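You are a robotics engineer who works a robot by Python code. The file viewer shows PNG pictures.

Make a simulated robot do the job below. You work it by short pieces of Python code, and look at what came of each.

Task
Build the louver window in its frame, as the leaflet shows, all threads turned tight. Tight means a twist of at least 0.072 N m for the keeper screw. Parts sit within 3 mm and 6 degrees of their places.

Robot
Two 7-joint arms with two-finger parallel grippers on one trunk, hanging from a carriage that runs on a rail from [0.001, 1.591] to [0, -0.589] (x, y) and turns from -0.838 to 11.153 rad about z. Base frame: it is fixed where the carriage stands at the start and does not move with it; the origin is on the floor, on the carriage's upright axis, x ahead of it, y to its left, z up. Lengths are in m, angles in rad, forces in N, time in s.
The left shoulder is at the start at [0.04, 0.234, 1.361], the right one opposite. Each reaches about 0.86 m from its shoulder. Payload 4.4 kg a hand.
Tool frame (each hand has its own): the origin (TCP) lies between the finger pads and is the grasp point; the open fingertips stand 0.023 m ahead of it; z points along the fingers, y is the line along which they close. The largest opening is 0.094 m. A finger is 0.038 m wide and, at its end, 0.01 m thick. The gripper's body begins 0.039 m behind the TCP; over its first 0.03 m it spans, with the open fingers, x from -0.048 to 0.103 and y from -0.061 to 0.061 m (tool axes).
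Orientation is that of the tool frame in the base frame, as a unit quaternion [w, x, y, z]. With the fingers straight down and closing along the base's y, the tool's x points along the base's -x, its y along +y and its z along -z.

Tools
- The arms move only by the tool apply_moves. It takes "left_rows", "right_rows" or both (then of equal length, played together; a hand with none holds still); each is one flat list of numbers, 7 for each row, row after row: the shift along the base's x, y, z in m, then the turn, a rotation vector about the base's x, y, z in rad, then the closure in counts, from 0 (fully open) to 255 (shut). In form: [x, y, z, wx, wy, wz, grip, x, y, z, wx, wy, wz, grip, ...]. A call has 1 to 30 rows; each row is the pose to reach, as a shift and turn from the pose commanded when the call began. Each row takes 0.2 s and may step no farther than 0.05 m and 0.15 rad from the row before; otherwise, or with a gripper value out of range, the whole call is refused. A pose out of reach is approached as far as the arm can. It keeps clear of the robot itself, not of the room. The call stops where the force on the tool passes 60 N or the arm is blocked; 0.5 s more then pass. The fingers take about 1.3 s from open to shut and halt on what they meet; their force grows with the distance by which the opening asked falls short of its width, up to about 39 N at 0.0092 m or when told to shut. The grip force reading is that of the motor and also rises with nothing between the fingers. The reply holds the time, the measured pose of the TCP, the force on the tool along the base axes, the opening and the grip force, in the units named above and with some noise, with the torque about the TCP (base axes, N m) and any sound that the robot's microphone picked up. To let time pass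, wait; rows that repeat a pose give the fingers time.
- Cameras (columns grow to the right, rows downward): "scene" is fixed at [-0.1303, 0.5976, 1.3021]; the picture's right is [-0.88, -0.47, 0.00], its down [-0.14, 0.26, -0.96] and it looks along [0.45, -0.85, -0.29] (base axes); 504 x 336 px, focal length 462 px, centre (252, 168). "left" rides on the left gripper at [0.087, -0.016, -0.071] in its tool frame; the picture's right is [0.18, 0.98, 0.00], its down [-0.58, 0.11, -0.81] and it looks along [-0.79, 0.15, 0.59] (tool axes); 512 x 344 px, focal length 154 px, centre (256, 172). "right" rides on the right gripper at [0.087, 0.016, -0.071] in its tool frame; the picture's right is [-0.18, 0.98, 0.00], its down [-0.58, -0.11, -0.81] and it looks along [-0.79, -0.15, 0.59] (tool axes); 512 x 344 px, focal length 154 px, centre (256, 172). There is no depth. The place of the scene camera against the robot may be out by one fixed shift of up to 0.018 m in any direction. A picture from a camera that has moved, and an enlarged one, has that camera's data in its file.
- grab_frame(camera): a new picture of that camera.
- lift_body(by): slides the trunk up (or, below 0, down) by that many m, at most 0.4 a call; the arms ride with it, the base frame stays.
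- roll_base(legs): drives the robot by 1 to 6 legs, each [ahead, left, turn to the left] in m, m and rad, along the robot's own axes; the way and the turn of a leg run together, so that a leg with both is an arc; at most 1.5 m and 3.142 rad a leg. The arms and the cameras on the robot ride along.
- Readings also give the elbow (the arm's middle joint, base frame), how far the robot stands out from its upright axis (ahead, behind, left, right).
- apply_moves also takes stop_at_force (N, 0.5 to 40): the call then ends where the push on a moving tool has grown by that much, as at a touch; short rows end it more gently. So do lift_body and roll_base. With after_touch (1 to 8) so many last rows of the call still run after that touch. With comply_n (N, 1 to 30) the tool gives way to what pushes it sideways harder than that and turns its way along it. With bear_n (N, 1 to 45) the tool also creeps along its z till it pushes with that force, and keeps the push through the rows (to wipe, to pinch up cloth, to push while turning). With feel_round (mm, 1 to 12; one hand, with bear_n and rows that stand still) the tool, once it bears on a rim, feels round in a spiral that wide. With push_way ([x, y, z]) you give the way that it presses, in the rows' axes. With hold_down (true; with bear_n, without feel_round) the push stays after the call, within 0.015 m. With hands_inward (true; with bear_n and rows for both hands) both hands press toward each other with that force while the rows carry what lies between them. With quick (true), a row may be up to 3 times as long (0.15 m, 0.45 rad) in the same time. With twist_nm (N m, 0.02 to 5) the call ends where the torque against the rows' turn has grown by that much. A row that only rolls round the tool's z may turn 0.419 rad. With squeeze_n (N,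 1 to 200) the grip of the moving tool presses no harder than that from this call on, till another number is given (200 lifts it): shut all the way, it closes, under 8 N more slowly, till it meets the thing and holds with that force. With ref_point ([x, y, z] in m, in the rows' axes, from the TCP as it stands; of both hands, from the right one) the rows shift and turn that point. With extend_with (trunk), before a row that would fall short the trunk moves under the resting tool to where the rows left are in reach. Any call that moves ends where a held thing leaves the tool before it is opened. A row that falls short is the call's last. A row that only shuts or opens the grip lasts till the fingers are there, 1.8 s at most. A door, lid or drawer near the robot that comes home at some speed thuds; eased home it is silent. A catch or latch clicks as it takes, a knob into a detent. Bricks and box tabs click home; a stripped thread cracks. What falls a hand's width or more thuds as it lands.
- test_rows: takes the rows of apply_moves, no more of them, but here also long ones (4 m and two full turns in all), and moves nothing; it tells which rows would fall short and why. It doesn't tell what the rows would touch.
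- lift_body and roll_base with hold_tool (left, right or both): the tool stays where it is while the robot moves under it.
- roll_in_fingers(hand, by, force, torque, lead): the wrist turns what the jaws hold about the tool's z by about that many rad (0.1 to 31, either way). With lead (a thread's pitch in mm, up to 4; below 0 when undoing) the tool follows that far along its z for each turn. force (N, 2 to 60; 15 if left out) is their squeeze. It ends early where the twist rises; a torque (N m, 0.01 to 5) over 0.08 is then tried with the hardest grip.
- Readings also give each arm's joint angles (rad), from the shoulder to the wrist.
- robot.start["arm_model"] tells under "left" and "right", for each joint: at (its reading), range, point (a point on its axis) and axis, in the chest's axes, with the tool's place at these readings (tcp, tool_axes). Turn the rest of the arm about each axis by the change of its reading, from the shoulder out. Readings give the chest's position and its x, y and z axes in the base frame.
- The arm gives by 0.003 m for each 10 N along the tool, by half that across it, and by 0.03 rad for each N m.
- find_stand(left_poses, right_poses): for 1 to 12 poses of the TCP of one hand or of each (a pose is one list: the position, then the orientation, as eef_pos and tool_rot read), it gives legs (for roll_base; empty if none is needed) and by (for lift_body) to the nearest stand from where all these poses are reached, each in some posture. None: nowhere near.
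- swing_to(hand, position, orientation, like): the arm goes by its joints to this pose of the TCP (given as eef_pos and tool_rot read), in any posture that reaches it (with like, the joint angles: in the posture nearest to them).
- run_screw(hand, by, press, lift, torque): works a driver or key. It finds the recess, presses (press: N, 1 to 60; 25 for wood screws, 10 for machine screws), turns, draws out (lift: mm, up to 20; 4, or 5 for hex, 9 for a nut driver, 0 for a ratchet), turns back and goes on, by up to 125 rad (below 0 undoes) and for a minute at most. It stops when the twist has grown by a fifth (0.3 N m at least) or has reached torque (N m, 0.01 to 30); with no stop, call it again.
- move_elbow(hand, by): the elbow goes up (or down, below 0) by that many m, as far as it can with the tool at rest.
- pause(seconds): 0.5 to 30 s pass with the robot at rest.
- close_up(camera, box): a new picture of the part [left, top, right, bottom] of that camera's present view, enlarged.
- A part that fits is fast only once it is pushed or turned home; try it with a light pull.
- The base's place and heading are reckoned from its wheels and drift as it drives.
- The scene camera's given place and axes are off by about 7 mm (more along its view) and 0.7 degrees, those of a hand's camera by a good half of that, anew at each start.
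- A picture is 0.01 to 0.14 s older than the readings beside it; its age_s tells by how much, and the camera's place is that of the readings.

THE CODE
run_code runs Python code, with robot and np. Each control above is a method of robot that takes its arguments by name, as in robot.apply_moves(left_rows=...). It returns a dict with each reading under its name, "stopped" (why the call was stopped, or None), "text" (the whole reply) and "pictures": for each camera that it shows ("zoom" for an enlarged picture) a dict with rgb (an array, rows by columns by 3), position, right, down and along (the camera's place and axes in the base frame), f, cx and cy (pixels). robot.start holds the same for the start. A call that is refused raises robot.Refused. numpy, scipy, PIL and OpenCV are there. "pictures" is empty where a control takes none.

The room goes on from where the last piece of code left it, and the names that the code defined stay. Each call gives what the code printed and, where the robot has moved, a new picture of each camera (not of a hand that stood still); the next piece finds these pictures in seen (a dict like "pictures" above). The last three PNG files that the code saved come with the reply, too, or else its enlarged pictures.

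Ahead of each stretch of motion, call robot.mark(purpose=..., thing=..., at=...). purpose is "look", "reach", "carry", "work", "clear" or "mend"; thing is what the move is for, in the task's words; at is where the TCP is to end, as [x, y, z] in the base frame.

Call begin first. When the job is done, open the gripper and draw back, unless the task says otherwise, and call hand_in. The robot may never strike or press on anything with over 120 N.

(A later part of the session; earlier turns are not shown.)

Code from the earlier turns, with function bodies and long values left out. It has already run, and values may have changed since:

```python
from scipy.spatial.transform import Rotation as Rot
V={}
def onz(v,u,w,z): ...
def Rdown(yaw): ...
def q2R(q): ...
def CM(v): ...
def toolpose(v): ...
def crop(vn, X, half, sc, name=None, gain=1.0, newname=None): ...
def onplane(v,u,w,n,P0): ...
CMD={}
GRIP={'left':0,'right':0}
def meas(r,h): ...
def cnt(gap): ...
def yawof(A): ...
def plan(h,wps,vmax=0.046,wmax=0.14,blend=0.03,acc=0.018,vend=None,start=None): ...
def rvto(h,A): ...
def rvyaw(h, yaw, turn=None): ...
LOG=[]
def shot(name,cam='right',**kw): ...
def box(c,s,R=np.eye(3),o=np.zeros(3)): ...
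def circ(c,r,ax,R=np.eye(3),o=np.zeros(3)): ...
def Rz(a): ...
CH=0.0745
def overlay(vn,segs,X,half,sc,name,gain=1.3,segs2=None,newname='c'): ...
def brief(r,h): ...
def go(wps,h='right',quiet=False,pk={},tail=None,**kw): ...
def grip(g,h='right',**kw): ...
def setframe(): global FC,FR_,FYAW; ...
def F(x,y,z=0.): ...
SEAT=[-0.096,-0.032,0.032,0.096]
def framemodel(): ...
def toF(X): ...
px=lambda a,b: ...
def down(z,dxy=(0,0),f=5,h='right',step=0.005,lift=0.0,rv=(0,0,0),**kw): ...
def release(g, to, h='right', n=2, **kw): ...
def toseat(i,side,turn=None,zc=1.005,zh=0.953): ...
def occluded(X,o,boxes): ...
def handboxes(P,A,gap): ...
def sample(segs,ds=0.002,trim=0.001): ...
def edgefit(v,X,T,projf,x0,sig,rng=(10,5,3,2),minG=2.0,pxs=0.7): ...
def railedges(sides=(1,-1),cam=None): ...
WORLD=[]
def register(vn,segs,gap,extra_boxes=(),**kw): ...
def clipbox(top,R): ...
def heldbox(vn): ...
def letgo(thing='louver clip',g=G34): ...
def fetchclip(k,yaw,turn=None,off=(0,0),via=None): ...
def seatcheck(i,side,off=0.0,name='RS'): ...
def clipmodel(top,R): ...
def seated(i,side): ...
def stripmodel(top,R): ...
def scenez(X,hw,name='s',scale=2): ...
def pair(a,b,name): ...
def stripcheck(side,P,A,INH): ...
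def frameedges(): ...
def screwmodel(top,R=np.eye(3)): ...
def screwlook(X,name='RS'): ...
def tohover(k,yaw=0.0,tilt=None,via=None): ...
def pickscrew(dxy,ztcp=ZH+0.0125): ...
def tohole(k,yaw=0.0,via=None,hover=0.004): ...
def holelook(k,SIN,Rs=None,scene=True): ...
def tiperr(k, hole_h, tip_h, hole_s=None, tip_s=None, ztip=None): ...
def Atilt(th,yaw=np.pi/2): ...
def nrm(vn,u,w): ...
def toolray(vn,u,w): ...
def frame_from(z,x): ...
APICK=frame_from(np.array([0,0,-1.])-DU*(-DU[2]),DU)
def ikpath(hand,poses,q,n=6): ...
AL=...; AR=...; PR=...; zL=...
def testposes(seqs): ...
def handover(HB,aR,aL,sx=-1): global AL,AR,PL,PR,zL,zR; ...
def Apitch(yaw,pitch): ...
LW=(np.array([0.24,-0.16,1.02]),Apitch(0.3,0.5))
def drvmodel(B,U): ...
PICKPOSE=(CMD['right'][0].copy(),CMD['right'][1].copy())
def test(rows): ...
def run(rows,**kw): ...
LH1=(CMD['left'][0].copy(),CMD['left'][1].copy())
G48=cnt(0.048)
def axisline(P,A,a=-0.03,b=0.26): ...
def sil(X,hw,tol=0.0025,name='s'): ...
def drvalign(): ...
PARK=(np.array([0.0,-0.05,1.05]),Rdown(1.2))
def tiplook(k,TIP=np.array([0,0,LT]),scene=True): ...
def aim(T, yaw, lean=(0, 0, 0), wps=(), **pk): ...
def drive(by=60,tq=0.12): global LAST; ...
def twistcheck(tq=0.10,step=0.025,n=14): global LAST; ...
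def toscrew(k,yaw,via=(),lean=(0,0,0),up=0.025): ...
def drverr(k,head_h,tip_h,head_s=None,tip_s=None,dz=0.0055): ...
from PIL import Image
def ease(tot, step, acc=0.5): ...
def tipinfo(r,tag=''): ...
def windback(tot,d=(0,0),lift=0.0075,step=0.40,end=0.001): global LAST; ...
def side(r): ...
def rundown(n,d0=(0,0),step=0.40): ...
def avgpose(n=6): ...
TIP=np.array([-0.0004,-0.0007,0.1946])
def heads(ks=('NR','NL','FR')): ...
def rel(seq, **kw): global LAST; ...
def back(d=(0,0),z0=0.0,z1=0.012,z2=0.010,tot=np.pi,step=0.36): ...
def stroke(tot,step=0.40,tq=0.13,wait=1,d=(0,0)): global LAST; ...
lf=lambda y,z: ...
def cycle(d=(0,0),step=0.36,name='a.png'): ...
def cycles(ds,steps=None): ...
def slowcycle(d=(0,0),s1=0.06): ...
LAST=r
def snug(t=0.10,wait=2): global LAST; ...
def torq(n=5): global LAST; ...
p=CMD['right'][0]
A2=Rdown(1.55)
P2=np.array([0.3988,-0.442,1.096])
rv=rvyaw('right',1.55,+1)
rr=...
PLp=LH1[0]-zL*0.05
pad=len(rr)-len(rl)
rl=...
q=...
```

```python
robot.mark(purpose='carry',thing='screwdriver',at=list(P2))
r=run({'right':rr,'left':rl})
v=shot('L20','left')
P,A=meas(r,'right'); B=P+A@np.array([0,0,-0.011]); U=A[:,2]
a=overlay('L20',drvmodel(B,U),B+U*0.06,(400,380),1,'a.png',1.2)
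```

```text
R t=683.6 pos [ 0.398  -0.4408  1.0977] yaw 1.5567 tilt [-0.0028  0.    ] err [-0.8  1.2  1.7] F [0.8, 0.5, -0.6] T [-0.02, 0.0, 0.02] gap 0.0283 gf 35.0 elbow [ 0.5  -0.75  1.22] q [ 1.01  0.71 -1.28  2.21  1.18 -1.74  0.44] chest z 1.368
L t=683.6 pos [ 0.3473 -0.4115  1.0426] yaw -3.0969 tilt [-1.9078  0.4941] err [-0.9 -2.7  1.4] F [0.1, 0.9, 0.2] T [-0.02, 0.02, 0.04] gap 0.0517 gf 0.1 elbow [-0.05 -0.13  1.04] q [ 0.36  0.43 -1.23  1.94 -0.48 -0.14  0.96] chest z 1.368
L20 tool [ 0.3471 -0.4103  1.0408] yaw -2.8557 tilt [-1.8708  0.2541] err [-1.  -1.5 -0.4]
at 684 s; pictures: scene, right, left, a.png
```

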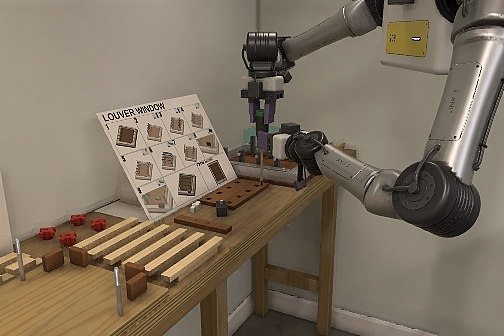

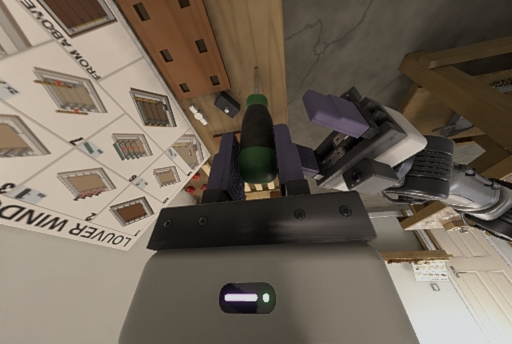

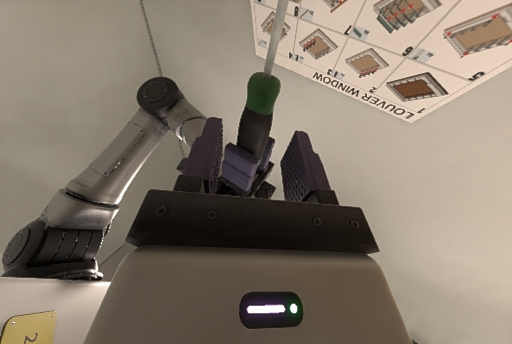

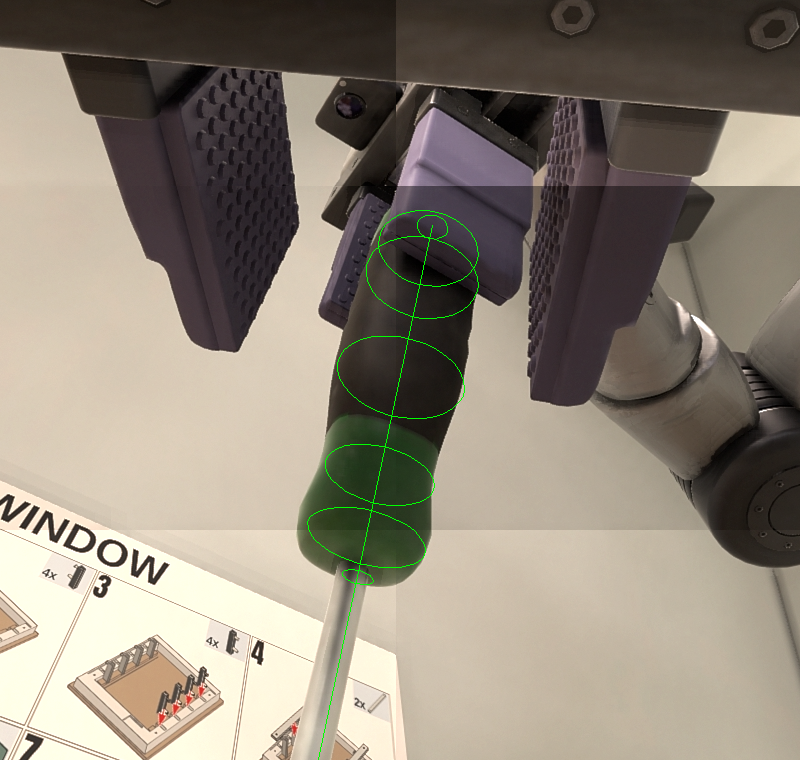

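```python
Pt=CMD['left'][0]+zL*0.049+AL[:,1]*0.0006
robot.mark(purpose='reach',thing='screwdriver',at=list(Pt))
r=go([(Pt,None,None)],h='left',pk=dict(vmax=0.03,acc=0.012,vend=0.006),tail=255)
brief(r,'right')
```

```text
L t=686.1 pos [ 0.3899 -0.4352  1.0427] yaw 2.4007 tilt [ 1.7031 -1.2893] err [-0.1 -1.   1.5] F [3.0, 2.0, -0.7] T [-0.04, 0.04, -0.02] gap 0.0331 gf 33.6 elbow [-0.01 -0.16  1.04] q [ 0.42  0.31 -1.24  1.83 -0.46 -0.15  0.95] chest z 1.3694
R t=686.1 pos [ 0.3977 -0.4411  1.098 ] yaw 1.5553 tilt [-0.0028  0.0028] err [-1.1  0.9  2. ] F [-1.5, -1.5, -1.4] T [-0.08, 0.13, 0.02] gap 0.0283 gf 35.3 elbow [ 0.5  -0.75  1.22] q [ 1.02  0.71 -1.28  2.21  1.18 -1.74  0.44] chest z 1.3694
at 686 s; pictures: scene, left
```

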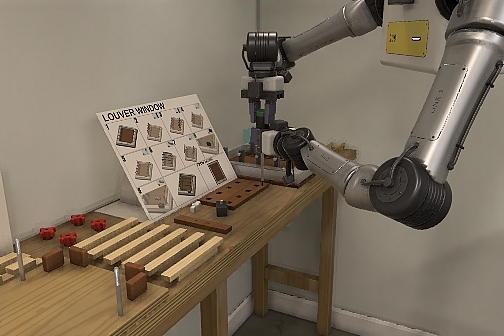

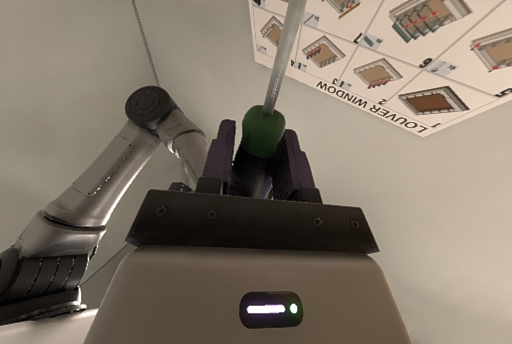

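```python
PR2=np.array([0.4005,-0.452,1.087]); p=CMD['right'][0]
robot.mark(purpose='reach',thing='screwdriver',at=list(PR2))
r=grip(G48,quiet=True,squeeze_n=35)
r=go([(p+[0,-0.002,0.013],rvto('right',Apitch(1.68,0.45)),None),(PR2+[0,0.002,0.016],rvto('right',Apitch(1.78,1.15)),None),(PR2,rvto('right',AR),None)],pk=dict(blend=0.05,vmax=0.04,wmax=0.13,acc=0.012,vend=0.008))
brief(r,'left')
P,A=meas(r,'right'); scenez(P,22,'sg',1); V['sg']['im'].save('b.png')
v=shot('R21'); B=np.array([0.398,-0.441,1.108]); overlay('R21',drvmodel(B,np.array([0,0,-1.])),B-[0,0,0.04],(400,380),1,'a.png',1.3)
```

```text
R t=690.7 pos [ 0.3993 -0.451   1.0877] yaw 1.3537 tilt [ 1.5776 -0.005 ] err [-1.2  1.   0.7] F [-0.1, 0.8, 0.2] T [0.0, 0.03, 0.03] gap 0.0475 gf 0.1 elbow [ 0.34 -0.92  1.12] q [ 0.02  0.88 -0.57  2.11  2.33 -0.43 -1.61] chest z 1.369
L t=690.7 pos [ 0.3883 -0.4358  1.0424] yaw 2.0805 tilt [ 1.3848 -1.4451] err [-1.7 -1.6  1.2] F [0.5, 0.0, -0.2] T [-0.02, 0.01, 0.01] gap 0.0331 gf 32.9 elbow [-0.01 -0.16  1.04] q [ 0.42  0.31 -1.24  1.83 -0.46 -0.15  0.95] chest z 1.369
R21 tool [ 0.4011 -0.4503  1.0863] yaw 1.4531 tilt [1.5691 0.0732] err [ 0.6  1.7 -0.7]
at 691 s; pictures: scene, right, b.png, a.png
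```

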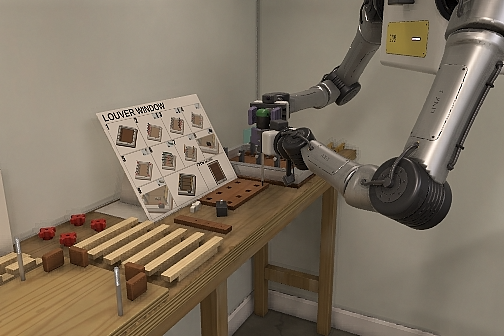

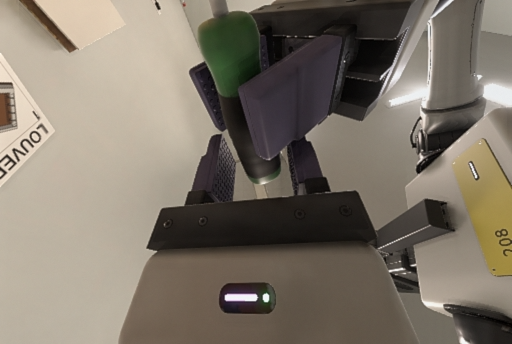

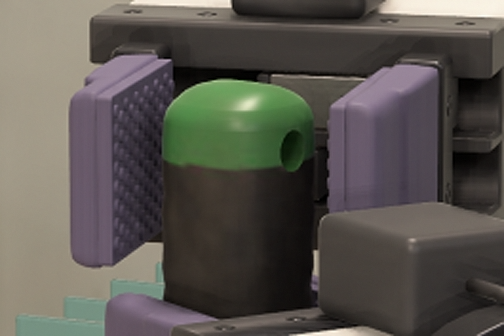

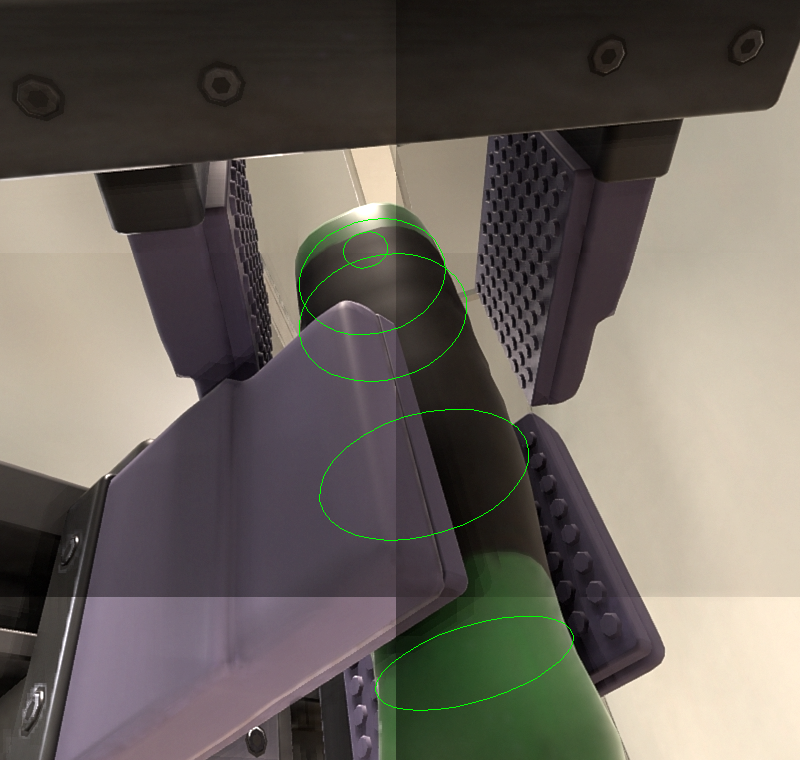

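```python
r=run({'right':np.array([[0.0003,-0.0005,-0.002,0,0,0,G48],[0.0003,-0.0005,-0.002,0,0,0,255]])})
brief(r,'left')
```

```text
R t=692.0 pos [ 0.3991 -0.4514  1.0848] yaw 0.8911 tilt [ 1.5662 -0.369 ] err [-1.7  1.1 -0.2] F [-2.2, -0.5, 0.1] T [-0.05, 0.03, -0.02] gap 0.0312 gf 31.9 elbow [ 0.34 -0.92  1.12] q [ 0.02  0.88 -0.57  2.1   2.33 -0.44 -1.61] chest z 1.369
L t=692.0 pos [ 0.3897 -0.4357  1.0424] yaw 1.6169 tilt [ 0.9369 -1.5957] err [-0.3 -1.5  1.2] F [2.9, 1.3, 0.3] T [-0.01, 0.12, 0.05] gap 0.0331 gf 33.2 elbow [-0.01 -0.16  1.04] q [ 0.42  0.31 -1.24  1.83 -0.46 -0.16  0.95] chest z 1.369
at 692 s; pictures: scene, right, left
```

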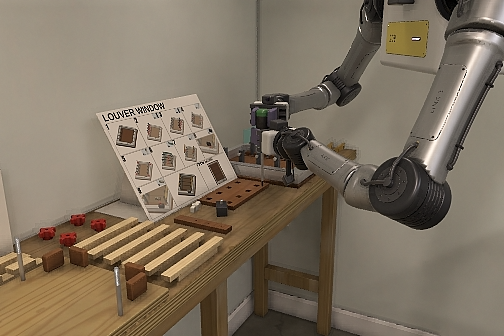

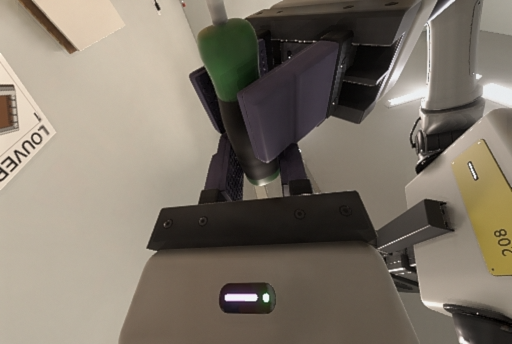

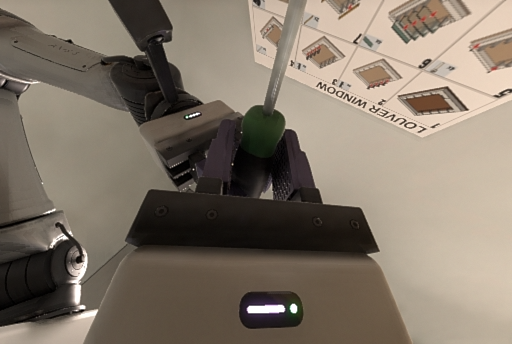

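```python
for l in LOG:
    if 217<l['time_s']<222:
        A=q2R(l['right_tool_rot']); print(l['time_s'],'pitch',np.arccos(-A[2,2]).round(2),'yaw',np.arctan2(-A[0,1],A[1,1]).round(2))
G52=cnt(0.052)
pl=CMD['left'][0]
rl=plan('left',[(pl-zL*0.06,None,None),(LW[0],rvto('left',LW[1]),None),(PARK[0],rvto('left',PARK[1]),None)],blend=[0.02,0.08],vmax=0.04,wmax=0.12,acc=0.012,vend=0.008); rl[:,6]=G52
PP=PICKPOSE[0]+[0,0,0.0]
rr=plan('right',[(np.array([0.44,-0.52,1.105]),rvto('right',Apitch(1.72,1.15)),None),(np.array([0.495,-0.90,1.07]),rvto('right',Apitch(1.6,0.35)),None),(PP+[0,0.002,0.09],rvto('right',APICK),None),(PP+[0,0,0.03],None,None)],blend=[0.05,0.08,0.04],vmax=0.045,wmax=0.12,acc=0.012,vend=0.008)
rr=np.vstack([np.tile(np.r_[np.zeros(6),255],(3,1)),rr])
print(len(rl),len(rr),test({'right':rr,'left':rl}))
P0,A0=CMD['right']
for row in rr[::2]:
    A=Rot.from_rotvec(row[3:6]).as_matrix()@A0; P=P0+row[:3]; print(P.round(3),'tip',(P+A@[0.183,0,0.0105]).round(3))
```

```text
218.0 pitch 0.23 yaw 1.59
221.0 pitch 1.14 yaw 1.72
25 23 True
[ 0.401 -0.452  1.085] tip [ 0.399 -0.442  0.902]
[ 0.401 -0.452  1.085] tip [ 0.399 -0.442  0.902]
[ 0.41  -0.468  1.09 ] tip [ 0.411 -0.475  0.906]
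[ 0.43  -0.502  1.1  ] tip [ 0.437 -0.547  0.922]
[ 0.448 -0.573  1.1  ] tip [ 0.458 -0.656  0.937]
[ 0.46  -0.66   1.092] tip [ 0.47  -0.772  0.947]
[ 0.473 -0.747  1.084] tip [ 0.482 -0.884  0.962]
[ 0.486 -0.834  1.076] tip [ 0.493 -0.991  0.981]
[ 0.501 -0.913  1.041] tip [ 0.505 -1.086  0.98 ]
[ 0.517 -0.961  0.975] tip [ 0.518 -1.142  0.946]
[ 0.521 -0.974  0.921] tip [ 0.522 -1.156  0.902]
[ 0.521 -0.975  0.899] tip [ 0.522 -1.157  0.879]
at 692 s; pictures: scene
```

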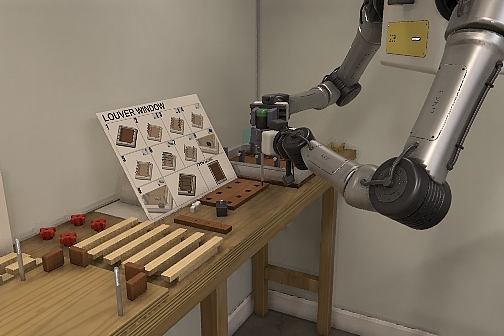

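```python
rr=plan('right',[(np.array([0.435,-0.52,1.125]),rvto('right',Apitch(1.72,1.15)),None),(np.array([0.495,-0.90,1.075]),rvto('right',Apitch(1.6,0.3)),None),(PP+[0,0.002,0.09],rvto('right',APICK),None),(PP+[0,0,0.022],None,None)],blend=[0.05,0.08,0.04],vmax=0.045,wmax=0.12,acc=0.012,vend=0.008)
rr=np.vstack([np.tile(np.r_[np.zeros(6),255],(3,1)),rr])
assert test({'right':rr,'left':rl})
robot.mark(purpose='clear',thing='screwdriver',at=list(PARK[0]))
r=grip(G52,'left',quiet=True); print(r['right_finger_gap'],r['right_gripper_force'],r['left_finger_gap'])
assert r['right_finger_gap']>0.026
robot.mark(purpose='carry',thing='screwdriver',at=list(PP))
r=run({'right':rr,'left':rl})
P,A=meas(r,'right')
scenez(P+[0,-0.05,0],45,'sg',1); overlay('sg',drvmodel(P+A@[-0.023,0,0.0105],A[:,0]),(504,336),(500,330),1,'a.png',1.1)
```

```text
0.0312 31.2 0.0518
R t=698.4 pos [ 0.5184 -0.974   0.892 ] yaw 1.5765 tilt [0.0509 0.0001] err [-2.4  0.6  1.3] F [-0.3, -0.5, -0.8] T [0.06, -0.03, -0.01] gap 0.0312 gf 31.9 elbow [ 0.38 -1.01  1.35] q [ 0.    1.59 -1.15  1.52  1.83 -0.4  -1.24] chest z 1.3697
L t=698.4 pos [-0.0006 -0.0527  1.0516] yaw 1.1982 tilt [0.0077 0.0029] err [-0.6 -2.7  1.6] F [-0.1, -0.7, 0.1] T [0.0, 0.02, -0.02] gap 0.0518 gf 0.0 elbow [-0.28  0.01  1.36] q [ 0.53  1.59 -1.14  2.39  1.1  -1.16  1.51] chest z 1.3697
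at 698 s; pictures: scene, right, left, a.png
```

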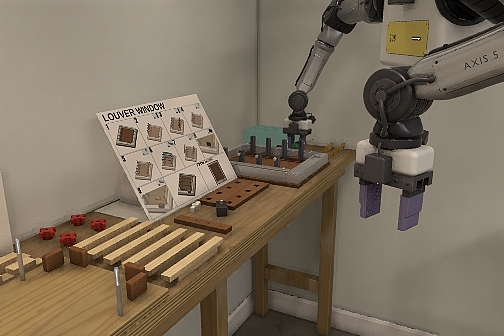

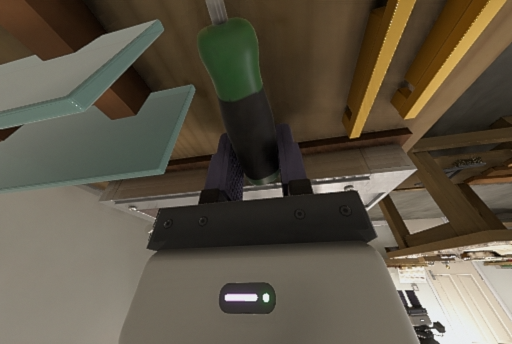

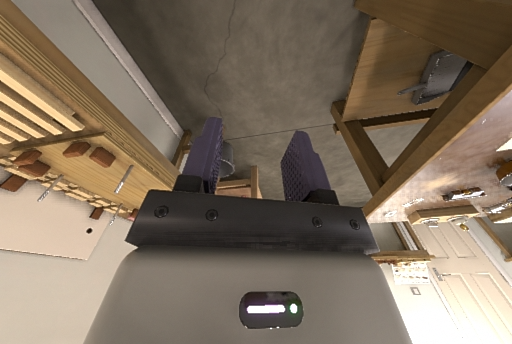

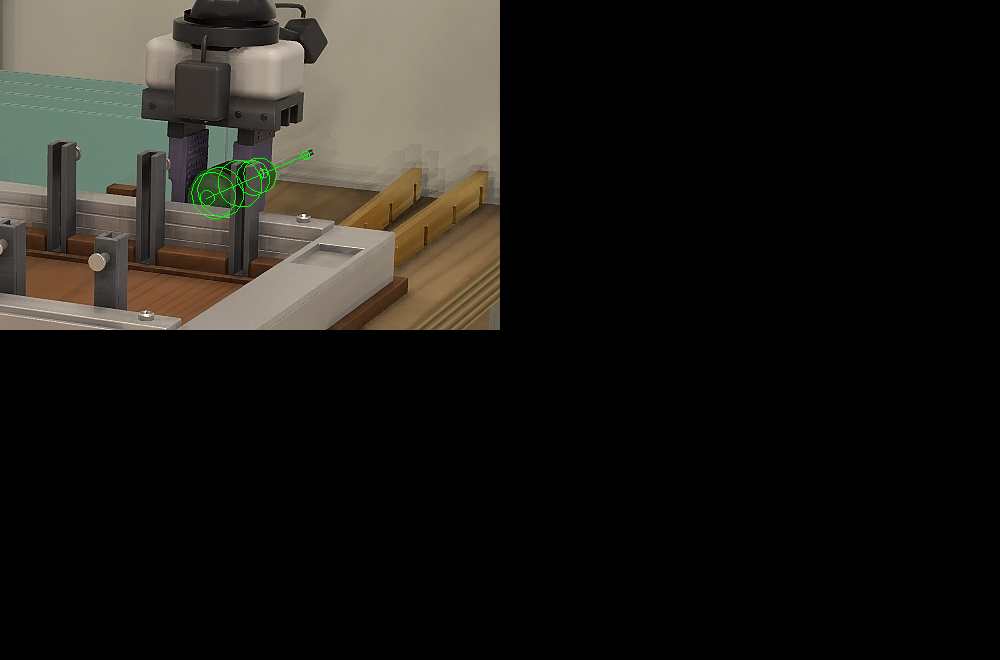

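```python
v=shot('R22',rows=[0,1,2])
r=down(0.866,(0.0012,0),f=3,step=0.004)
```

```text
R22 tool [ 0.5195 -0.9742  0.8919] yaw 1.5776 tilt [ 0.0488 -0.0009] err [-1.3  0.4  1.2]
R t=700.9 pos [ 0.5213 -0.9734  0.8681] yaw 1.5750 tilt [0.0509 0.0001] err [-0.7  1.2 -0. ] F [0.3, -0.3, -0.2] T [0.07, 0.01, 0.01] gap 0.0312 gf 31.3 elbow [ 0.38 -1.01  1.32] q [ 0.    1.52 -1.14  1.46  1.82 -0.42 -1.26] chest z 1.3697
   > stopped in row 8 (right hand): the force on the tool changed by as much as was asked; the commanded pose now lies on the row's line, as far along as the tool got
at 701 s; pictures: scene, right, 1259_zoom.png, 1260_zoom.png, 1261_zoom.png
```

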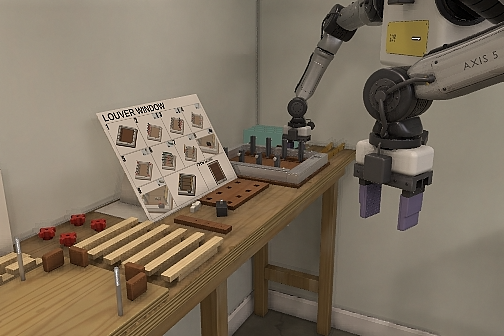

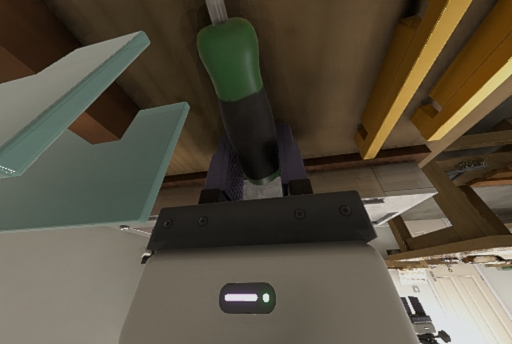

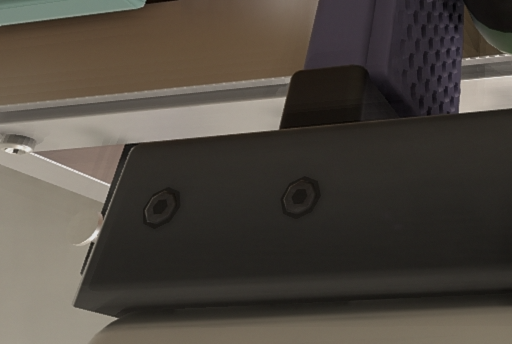

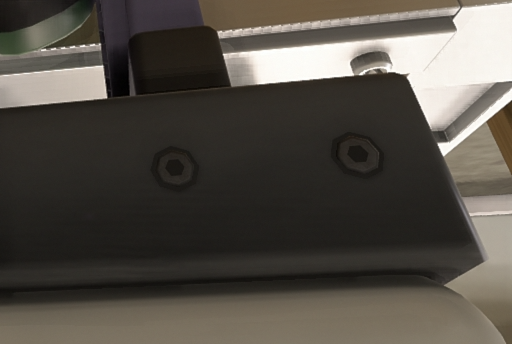

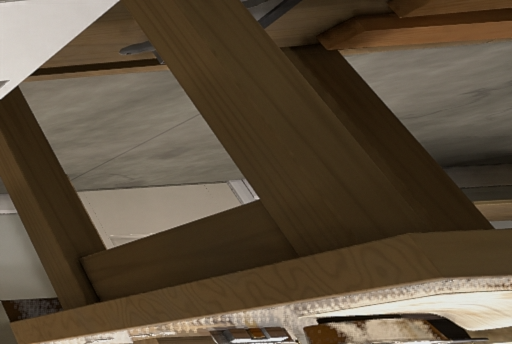

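```python
G28=cnt(0.028)
r=letgo('screwdriver',cnt(0.043))
p=CMD['right'][0]
robot.mark(purpose='reach',thing='glass slat',at=[0.6635,-1.014,0.915])
r=go([(p+[0,0,0.045],None,None),(p+[0,0,0.10],rvto('right',Rdown(1.45)),None),(np.array([0.60,-1.014,1.0]),rvto('right',Rdown(0)),cnt(0.032))],pk=dict(blend=[0.02,0.04],vmax=0.04,wmax=0.14,acc=0.014,vend=0.01))
v=shot('R23'); v['im'].resize((1536,774)).save('a.png')
V['R22']['im'].resize((1536,774)).save('b.png')
```

```text
R t=705.2 pos [ 0.6    -1.0134  0.9986] yaw 0.0020 tilt [0.002 0.   ] err [ 0.   0.6 -1.4] F [-0.2, 0.8, -0.6] T [0.02, 0.0, 0.0] gap 0.0317 gf 0.1 elbow [ 0.38 -1.01  1.41] q [-0.01  1.74 -0.97  1.42  2.06 -0.67  0.1 ] chest z 1.3697
R23 tool [ 0.6004 -1.0137  0.9985] yaw 0.0001 tilt [0.0024 0.0016] err [ 0.4  0.3 -1.5]
at 705 s; pictures: scene, right, a.png, b.png
```

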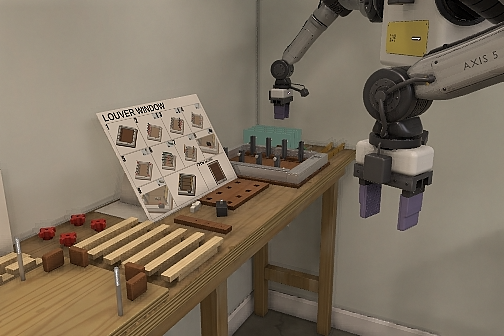

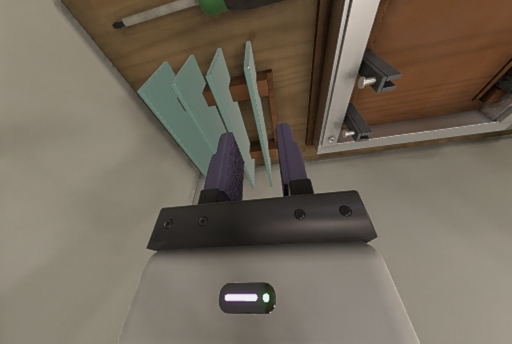

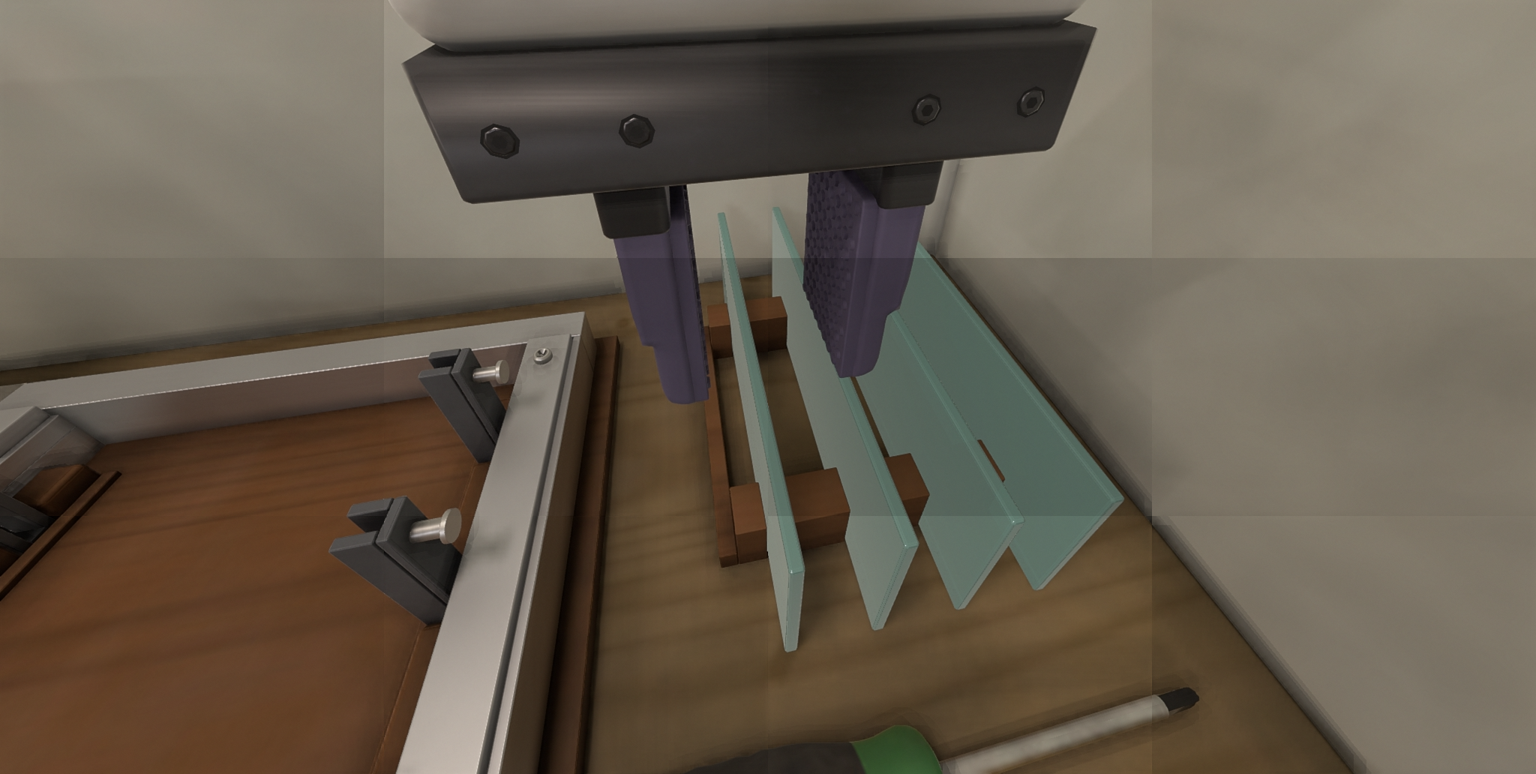

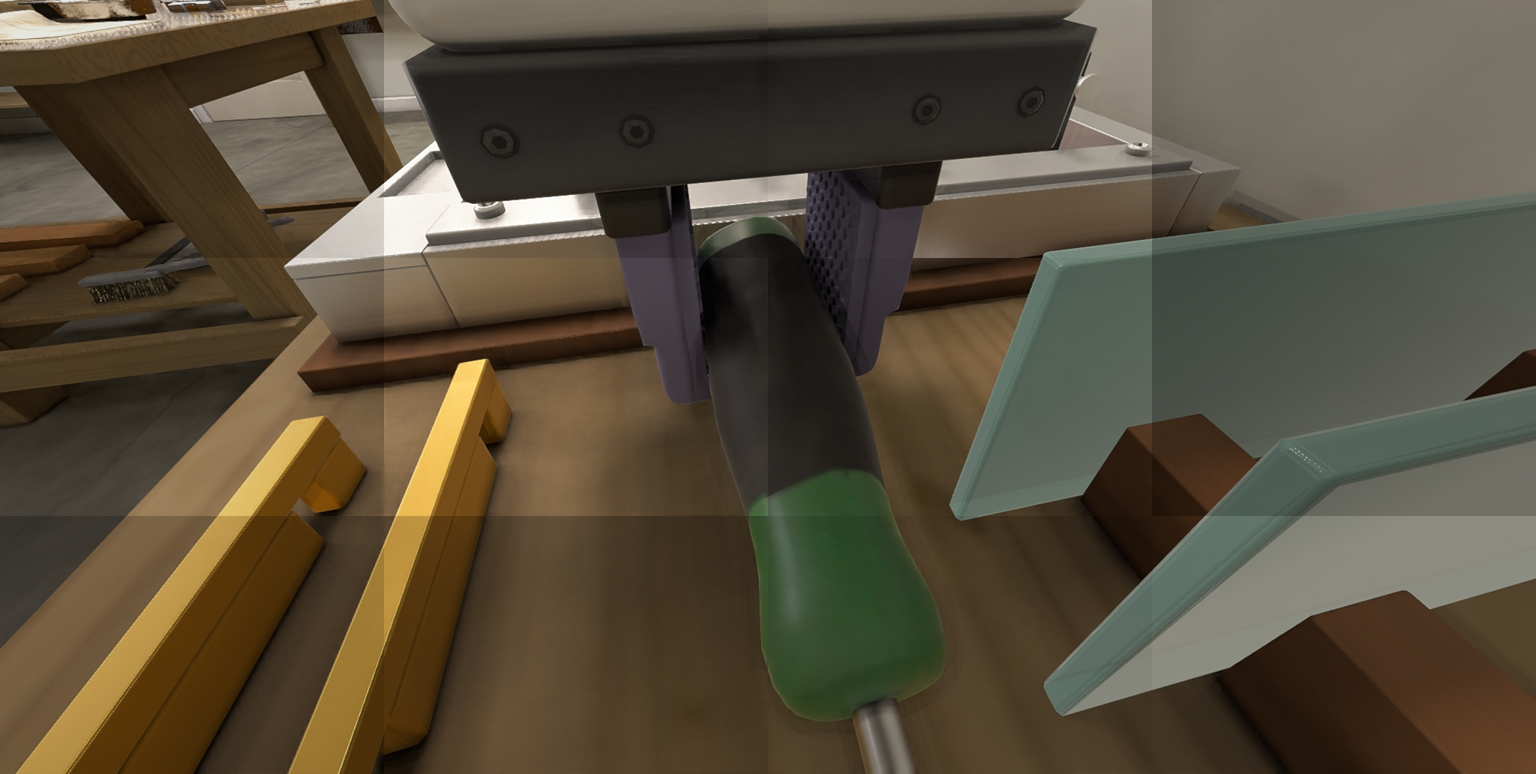

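```python
print(WORLD); print(CH)
def clipR(sg): return FR_@np.array([[0,-sg,0],[sg,0,0],[0,0,1.]])
def clips(ks=range(4),sides=(1,-1)):
    s=[]
    for sg in sides:
        for k in ks: s+=clipmodel(F(SEAT[k],sg*0.1003,0.0475),clipR(sg))
    return s
def strips(sides=(1,-1)):
    s=[]
    for sg in sides: s+=stripmodel(F(0,sg*0.122,0.0083),FR_)
    return s
overlay('R23',clips((2,3),(-1,))+strips((-1,)),(620,620),(260,240),2.5,'a.png',1.5)
```

```text
[(array([ 0.4682, -0.6877,  0.8871]), [0.0185, 0.0165, 0.0775], array([[ 0., -1.,  0.],
       [ 1.,  0.,  0.],
       [ 0.,  0.,  1.]])), (array([ 0.5322, -0.6879,  0.8871]), [0.0185, 0.0165, 0.0775], array([[ 0., -1.,  0.],
       [ 1.,  0.,  0.],
       [ 0.,  0.,  1.]])), (array([ 0.5962, -0.6881,  0.8871]), [0.0185, 0.0165, 0.0775], array([[ 0., -1.,  0.],
       [ 1.,  0.,  0.],
       [ 0.,  0.,  1.]])), (array([ 0.6602, -0.6883,  0.8871]), [0.0185, 0.0165, 0.0775], array([[ 0., -1.,  0.],
       [ 1.,  0.,  0.],
       [ 0.,  0.,  1.]])), (array([ 0.6596, -0.8889,  0.8871]), [0.0185, 0.0165, 0.0775], array([[ 0., -1.,  0.],
       [ 1.,  0.,  0.],
       [ 0.,  0.,  1.]])), (array([ 0.5956, -0.8887,  0.8871]), [0.0185, 0.0165, 0.0775], array([[ 0., -1.,  0.],
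       [ 1.,  0.,  0.],
       [ 0.,  0.,  1.]])), (array([ 0.5316, -0.8885,  0.8871]), [0.0185, 0.0165, 0.0775], array([[ 0., -1.,  0.],
       [ 1.,  0.,  0.],
       [ 0.,  0.,  1.]])), (array([ 0.4676, -0.8883,  0.8871]), [0.0185, 0.0165, 0.0775], array([[ 0., -1.,  0.],
       [ 1.,  0.,  0.],
       [ 0.,  0.,  1.]]))]
0.0745
at 705 s; pictures: a.png
```

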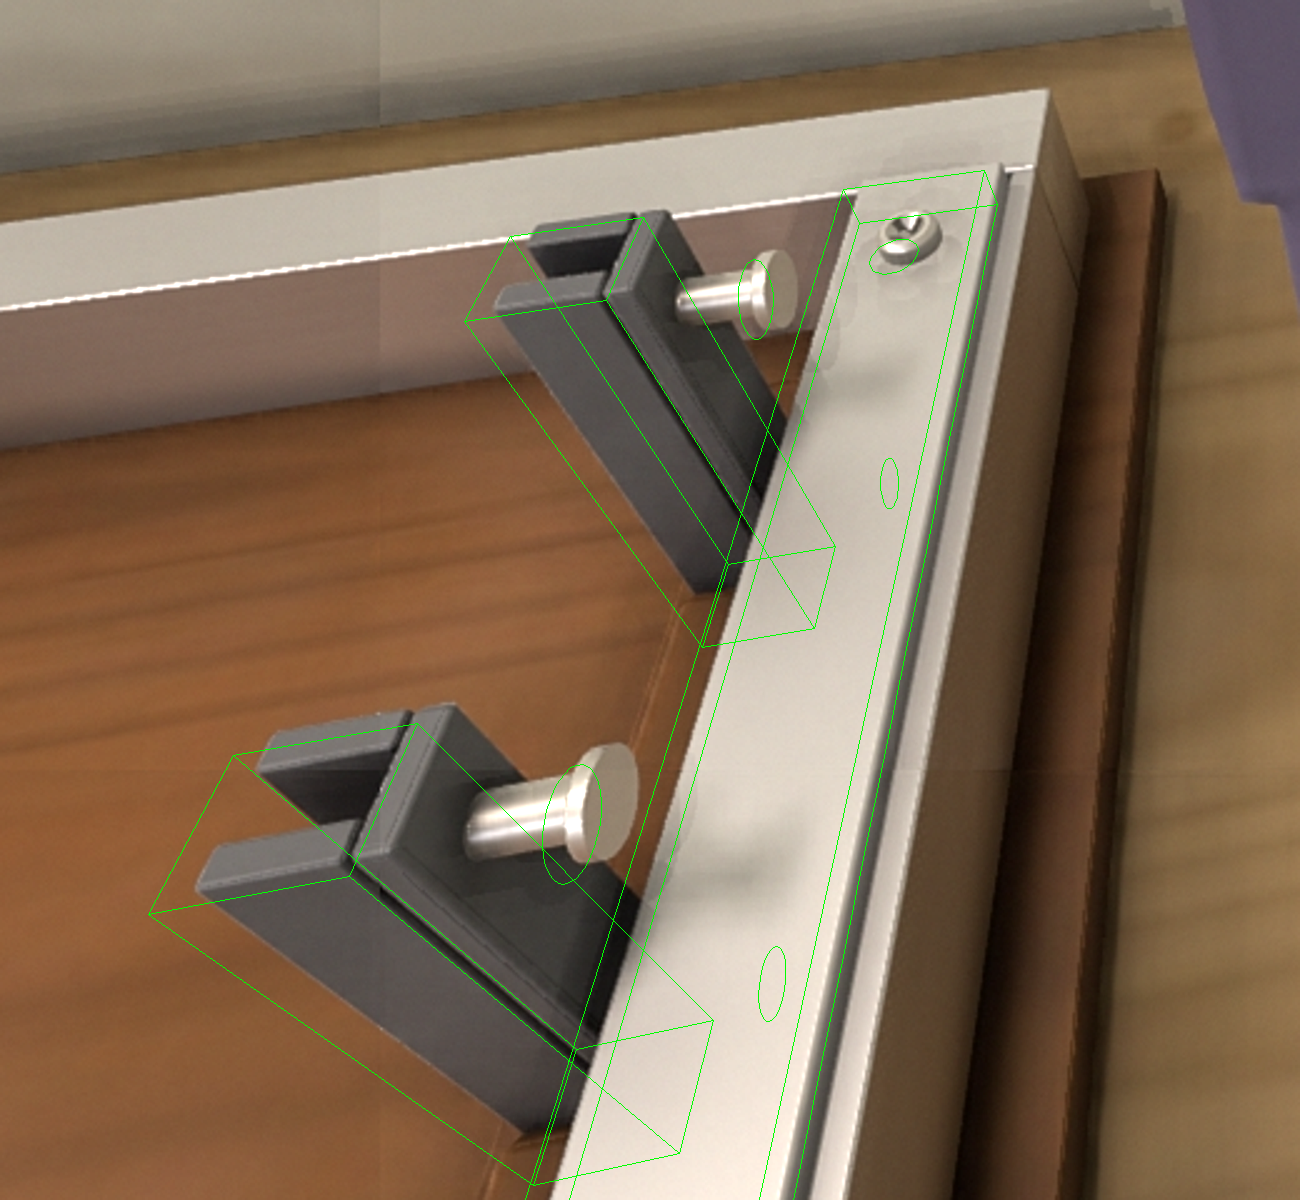

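```python
a=crop('R23',(1270,750),(250,150),2.6,None,1.4,'ca')['im']; b=crop('R23',(1010,310),(80,60),4,None,1.4,'cb')['im']
o=Image.new('RGB',(1300,780+480)); o.paste(a,(0,0)); o.paste(b,(0,780)); o.save('a.png')
```

```text
at 705 s; pictures: a.png
```

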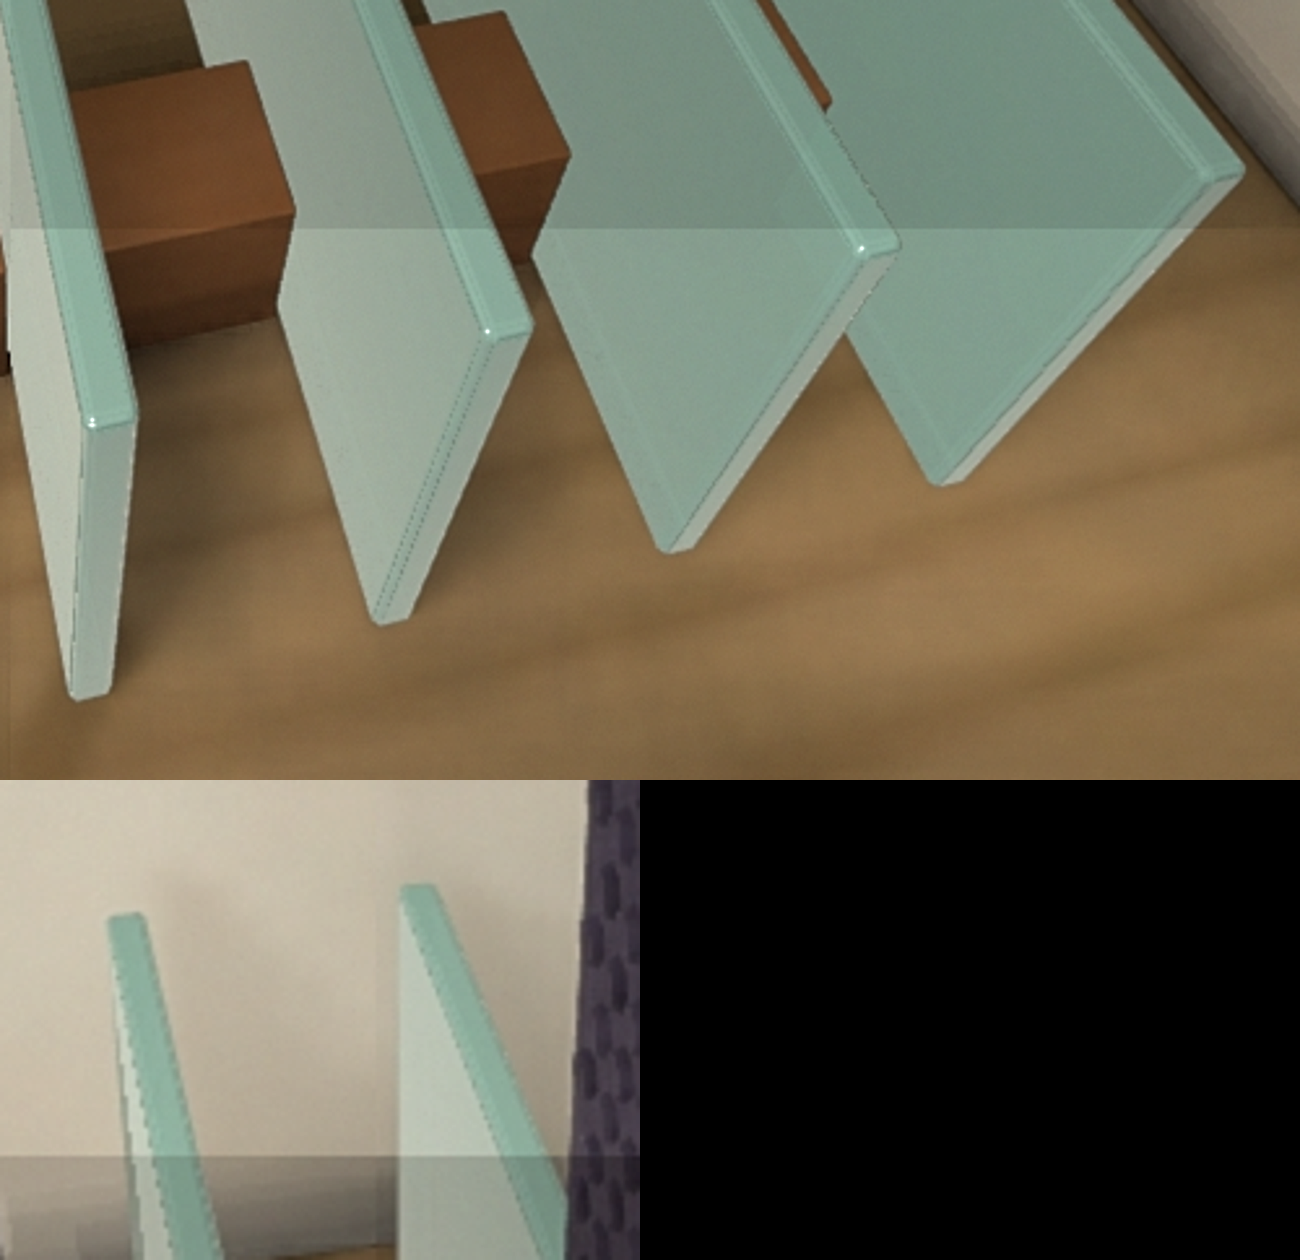

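```python
tops=[(110,424),(508,332),(879,250),(1224,177)]; bots=[(90,699),(392,623),(676,551),(946,484)]
for t,b in zip(tops,bots):
    B=onz('ca',*b,0.8405); Tt=onplane('ca',*t,[1,0,0],B); print('bottom',B,'top on same x',Tt,'top at .917',onz('ca',*t,0.917))
for t in [(126,914-780),(419,884-780)]: print('far',onz('cb',*t,0.917))
print('thick',onz('ca',80,429,0.917)-onz('ca',139,419,0.917),onz('ca',69,702,0.8405)-onz('ca',112,694,0.8405))
# R22 view of the first two slats
crop('R22',(1500,660),(300,360),1.6,'a.png',1.5,'cc')
```

```text
bottom [ 0.5613 -1.0158  0.8405] top on same x [ 0.5613 -1.0158  0.9178] top at .917 [ 0.5615 -1.0159  0.917 ]
bottom [ 0.5612 -1.0516  0.8405] top on same x [ 0.5612 -1.0512  0.9183] top at .917 [ 0.5616 -1.0517  0.917 ]
bottom [ 0.5612 -1.0873  0.8405] top on same x [ 0.5612 -1.0871  0.9177] top at .917 [ 0.5615 -1.0876  0.917 ]
bottom [ 0.5611 -1.1231  0.8405] top on same x [ 0.5611 -1.1233  0.9168] top at .917 [ 0.561  -1.1232  0.917 ]
far [ 0.7683 -1.0169  0.917 ]
far [ 0.7681 -1.053   0.917 ]
thick [0.0002 0.005  0.    ] [0.0002 0.0049 0.    ]
at 705 s; pictures: a.png
```

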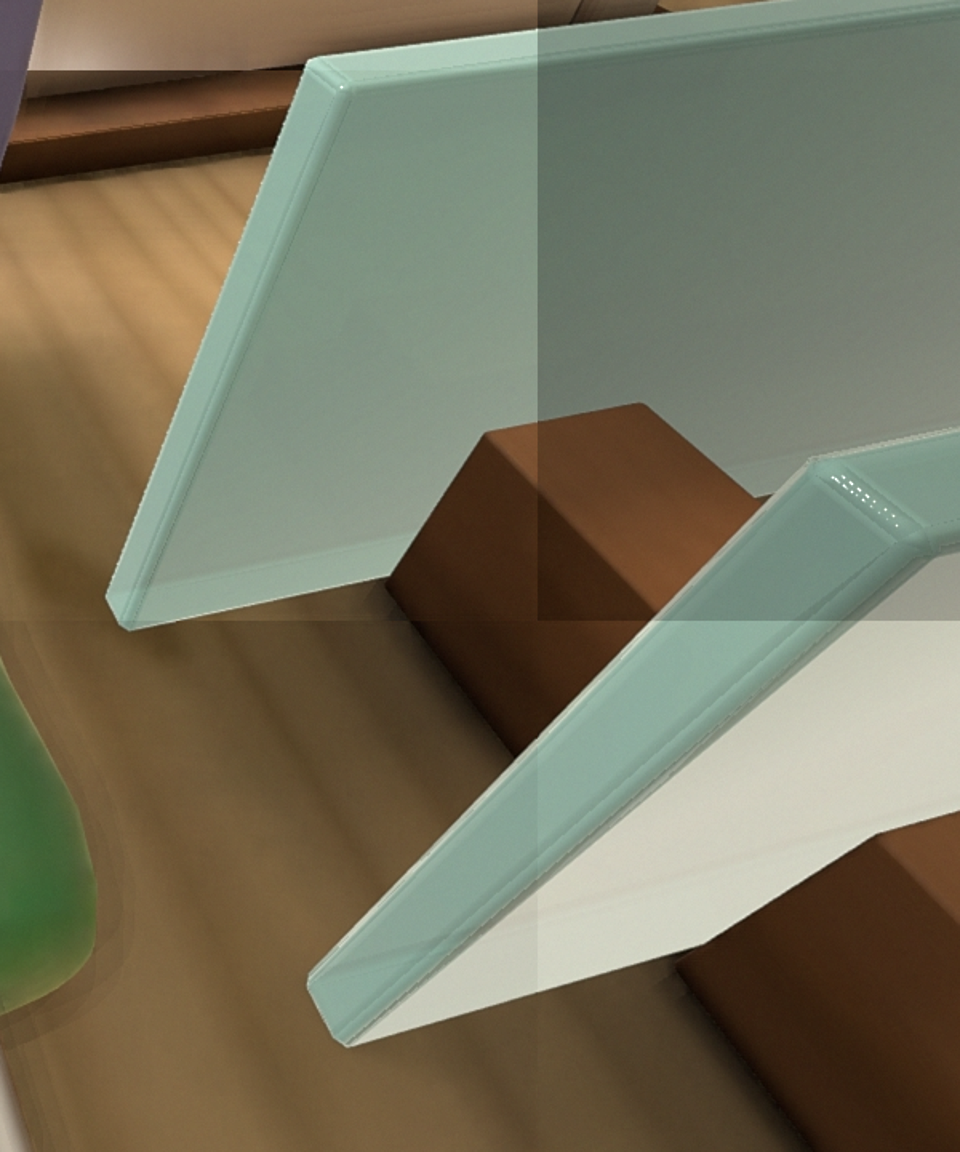

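```python
SLATY=[-1.0155,-1.0513,-1.0871,-1.1229]; SX=0.622; SYAW=-0.005
def slatmodel(near,R,L=0.2065,H=0.077,T=0.005):
    # near: middle of the lower edge of the near end; R: x along the slat, z up
    return box([L/2,0,H/2],[L,T,H],R,np.array(near,float))
G24=cnt(0.024)
P=np.array([SX,SLATY[0],0.912])
r=go([(P+[0,0,0.04],rvto('right',Rdown(SYAW)),G24),(P,None,None)],pk=dict(blend=0.02,vmax=0.035,acc=0.012,vend=0.007))
v=shot('R24')
def slatcheck(vn,i,name='a.png'):
    P,A=toolpose(V[vn]); m=slatmodel([0.561,P[1]+0.0003,0.8405],Rz(yawof(A)))
    return overlay(vn,m,(1040,640),(250,385),1.3,name,1.3)
slatcheck('R24',0)
```

```text
R t=706.7 pos [ 0.6218 -1.0146  0.9095] yaw -0.0060 tilt [-0.002  0.004] err [-0.2  0.9 -2.5] F [-0.8, -1.3, 0.3] T [0.0, 0.0, 0.0] gap 0.0236 gf 0.0 elbow [ 0.39 -1.    1.3 ] q [ 0.04  1.44 -0.87  1.12  1.86 -0.78  0.08] chest z 1.3697
R24 tool [ 0.6216 -1.0127  0.9099] yaw -0.0062 tilt [-0.0005  0.0027] err [-0.4  2.8 -2.1]
at 707 s; pictures: scene, right, a.png
```

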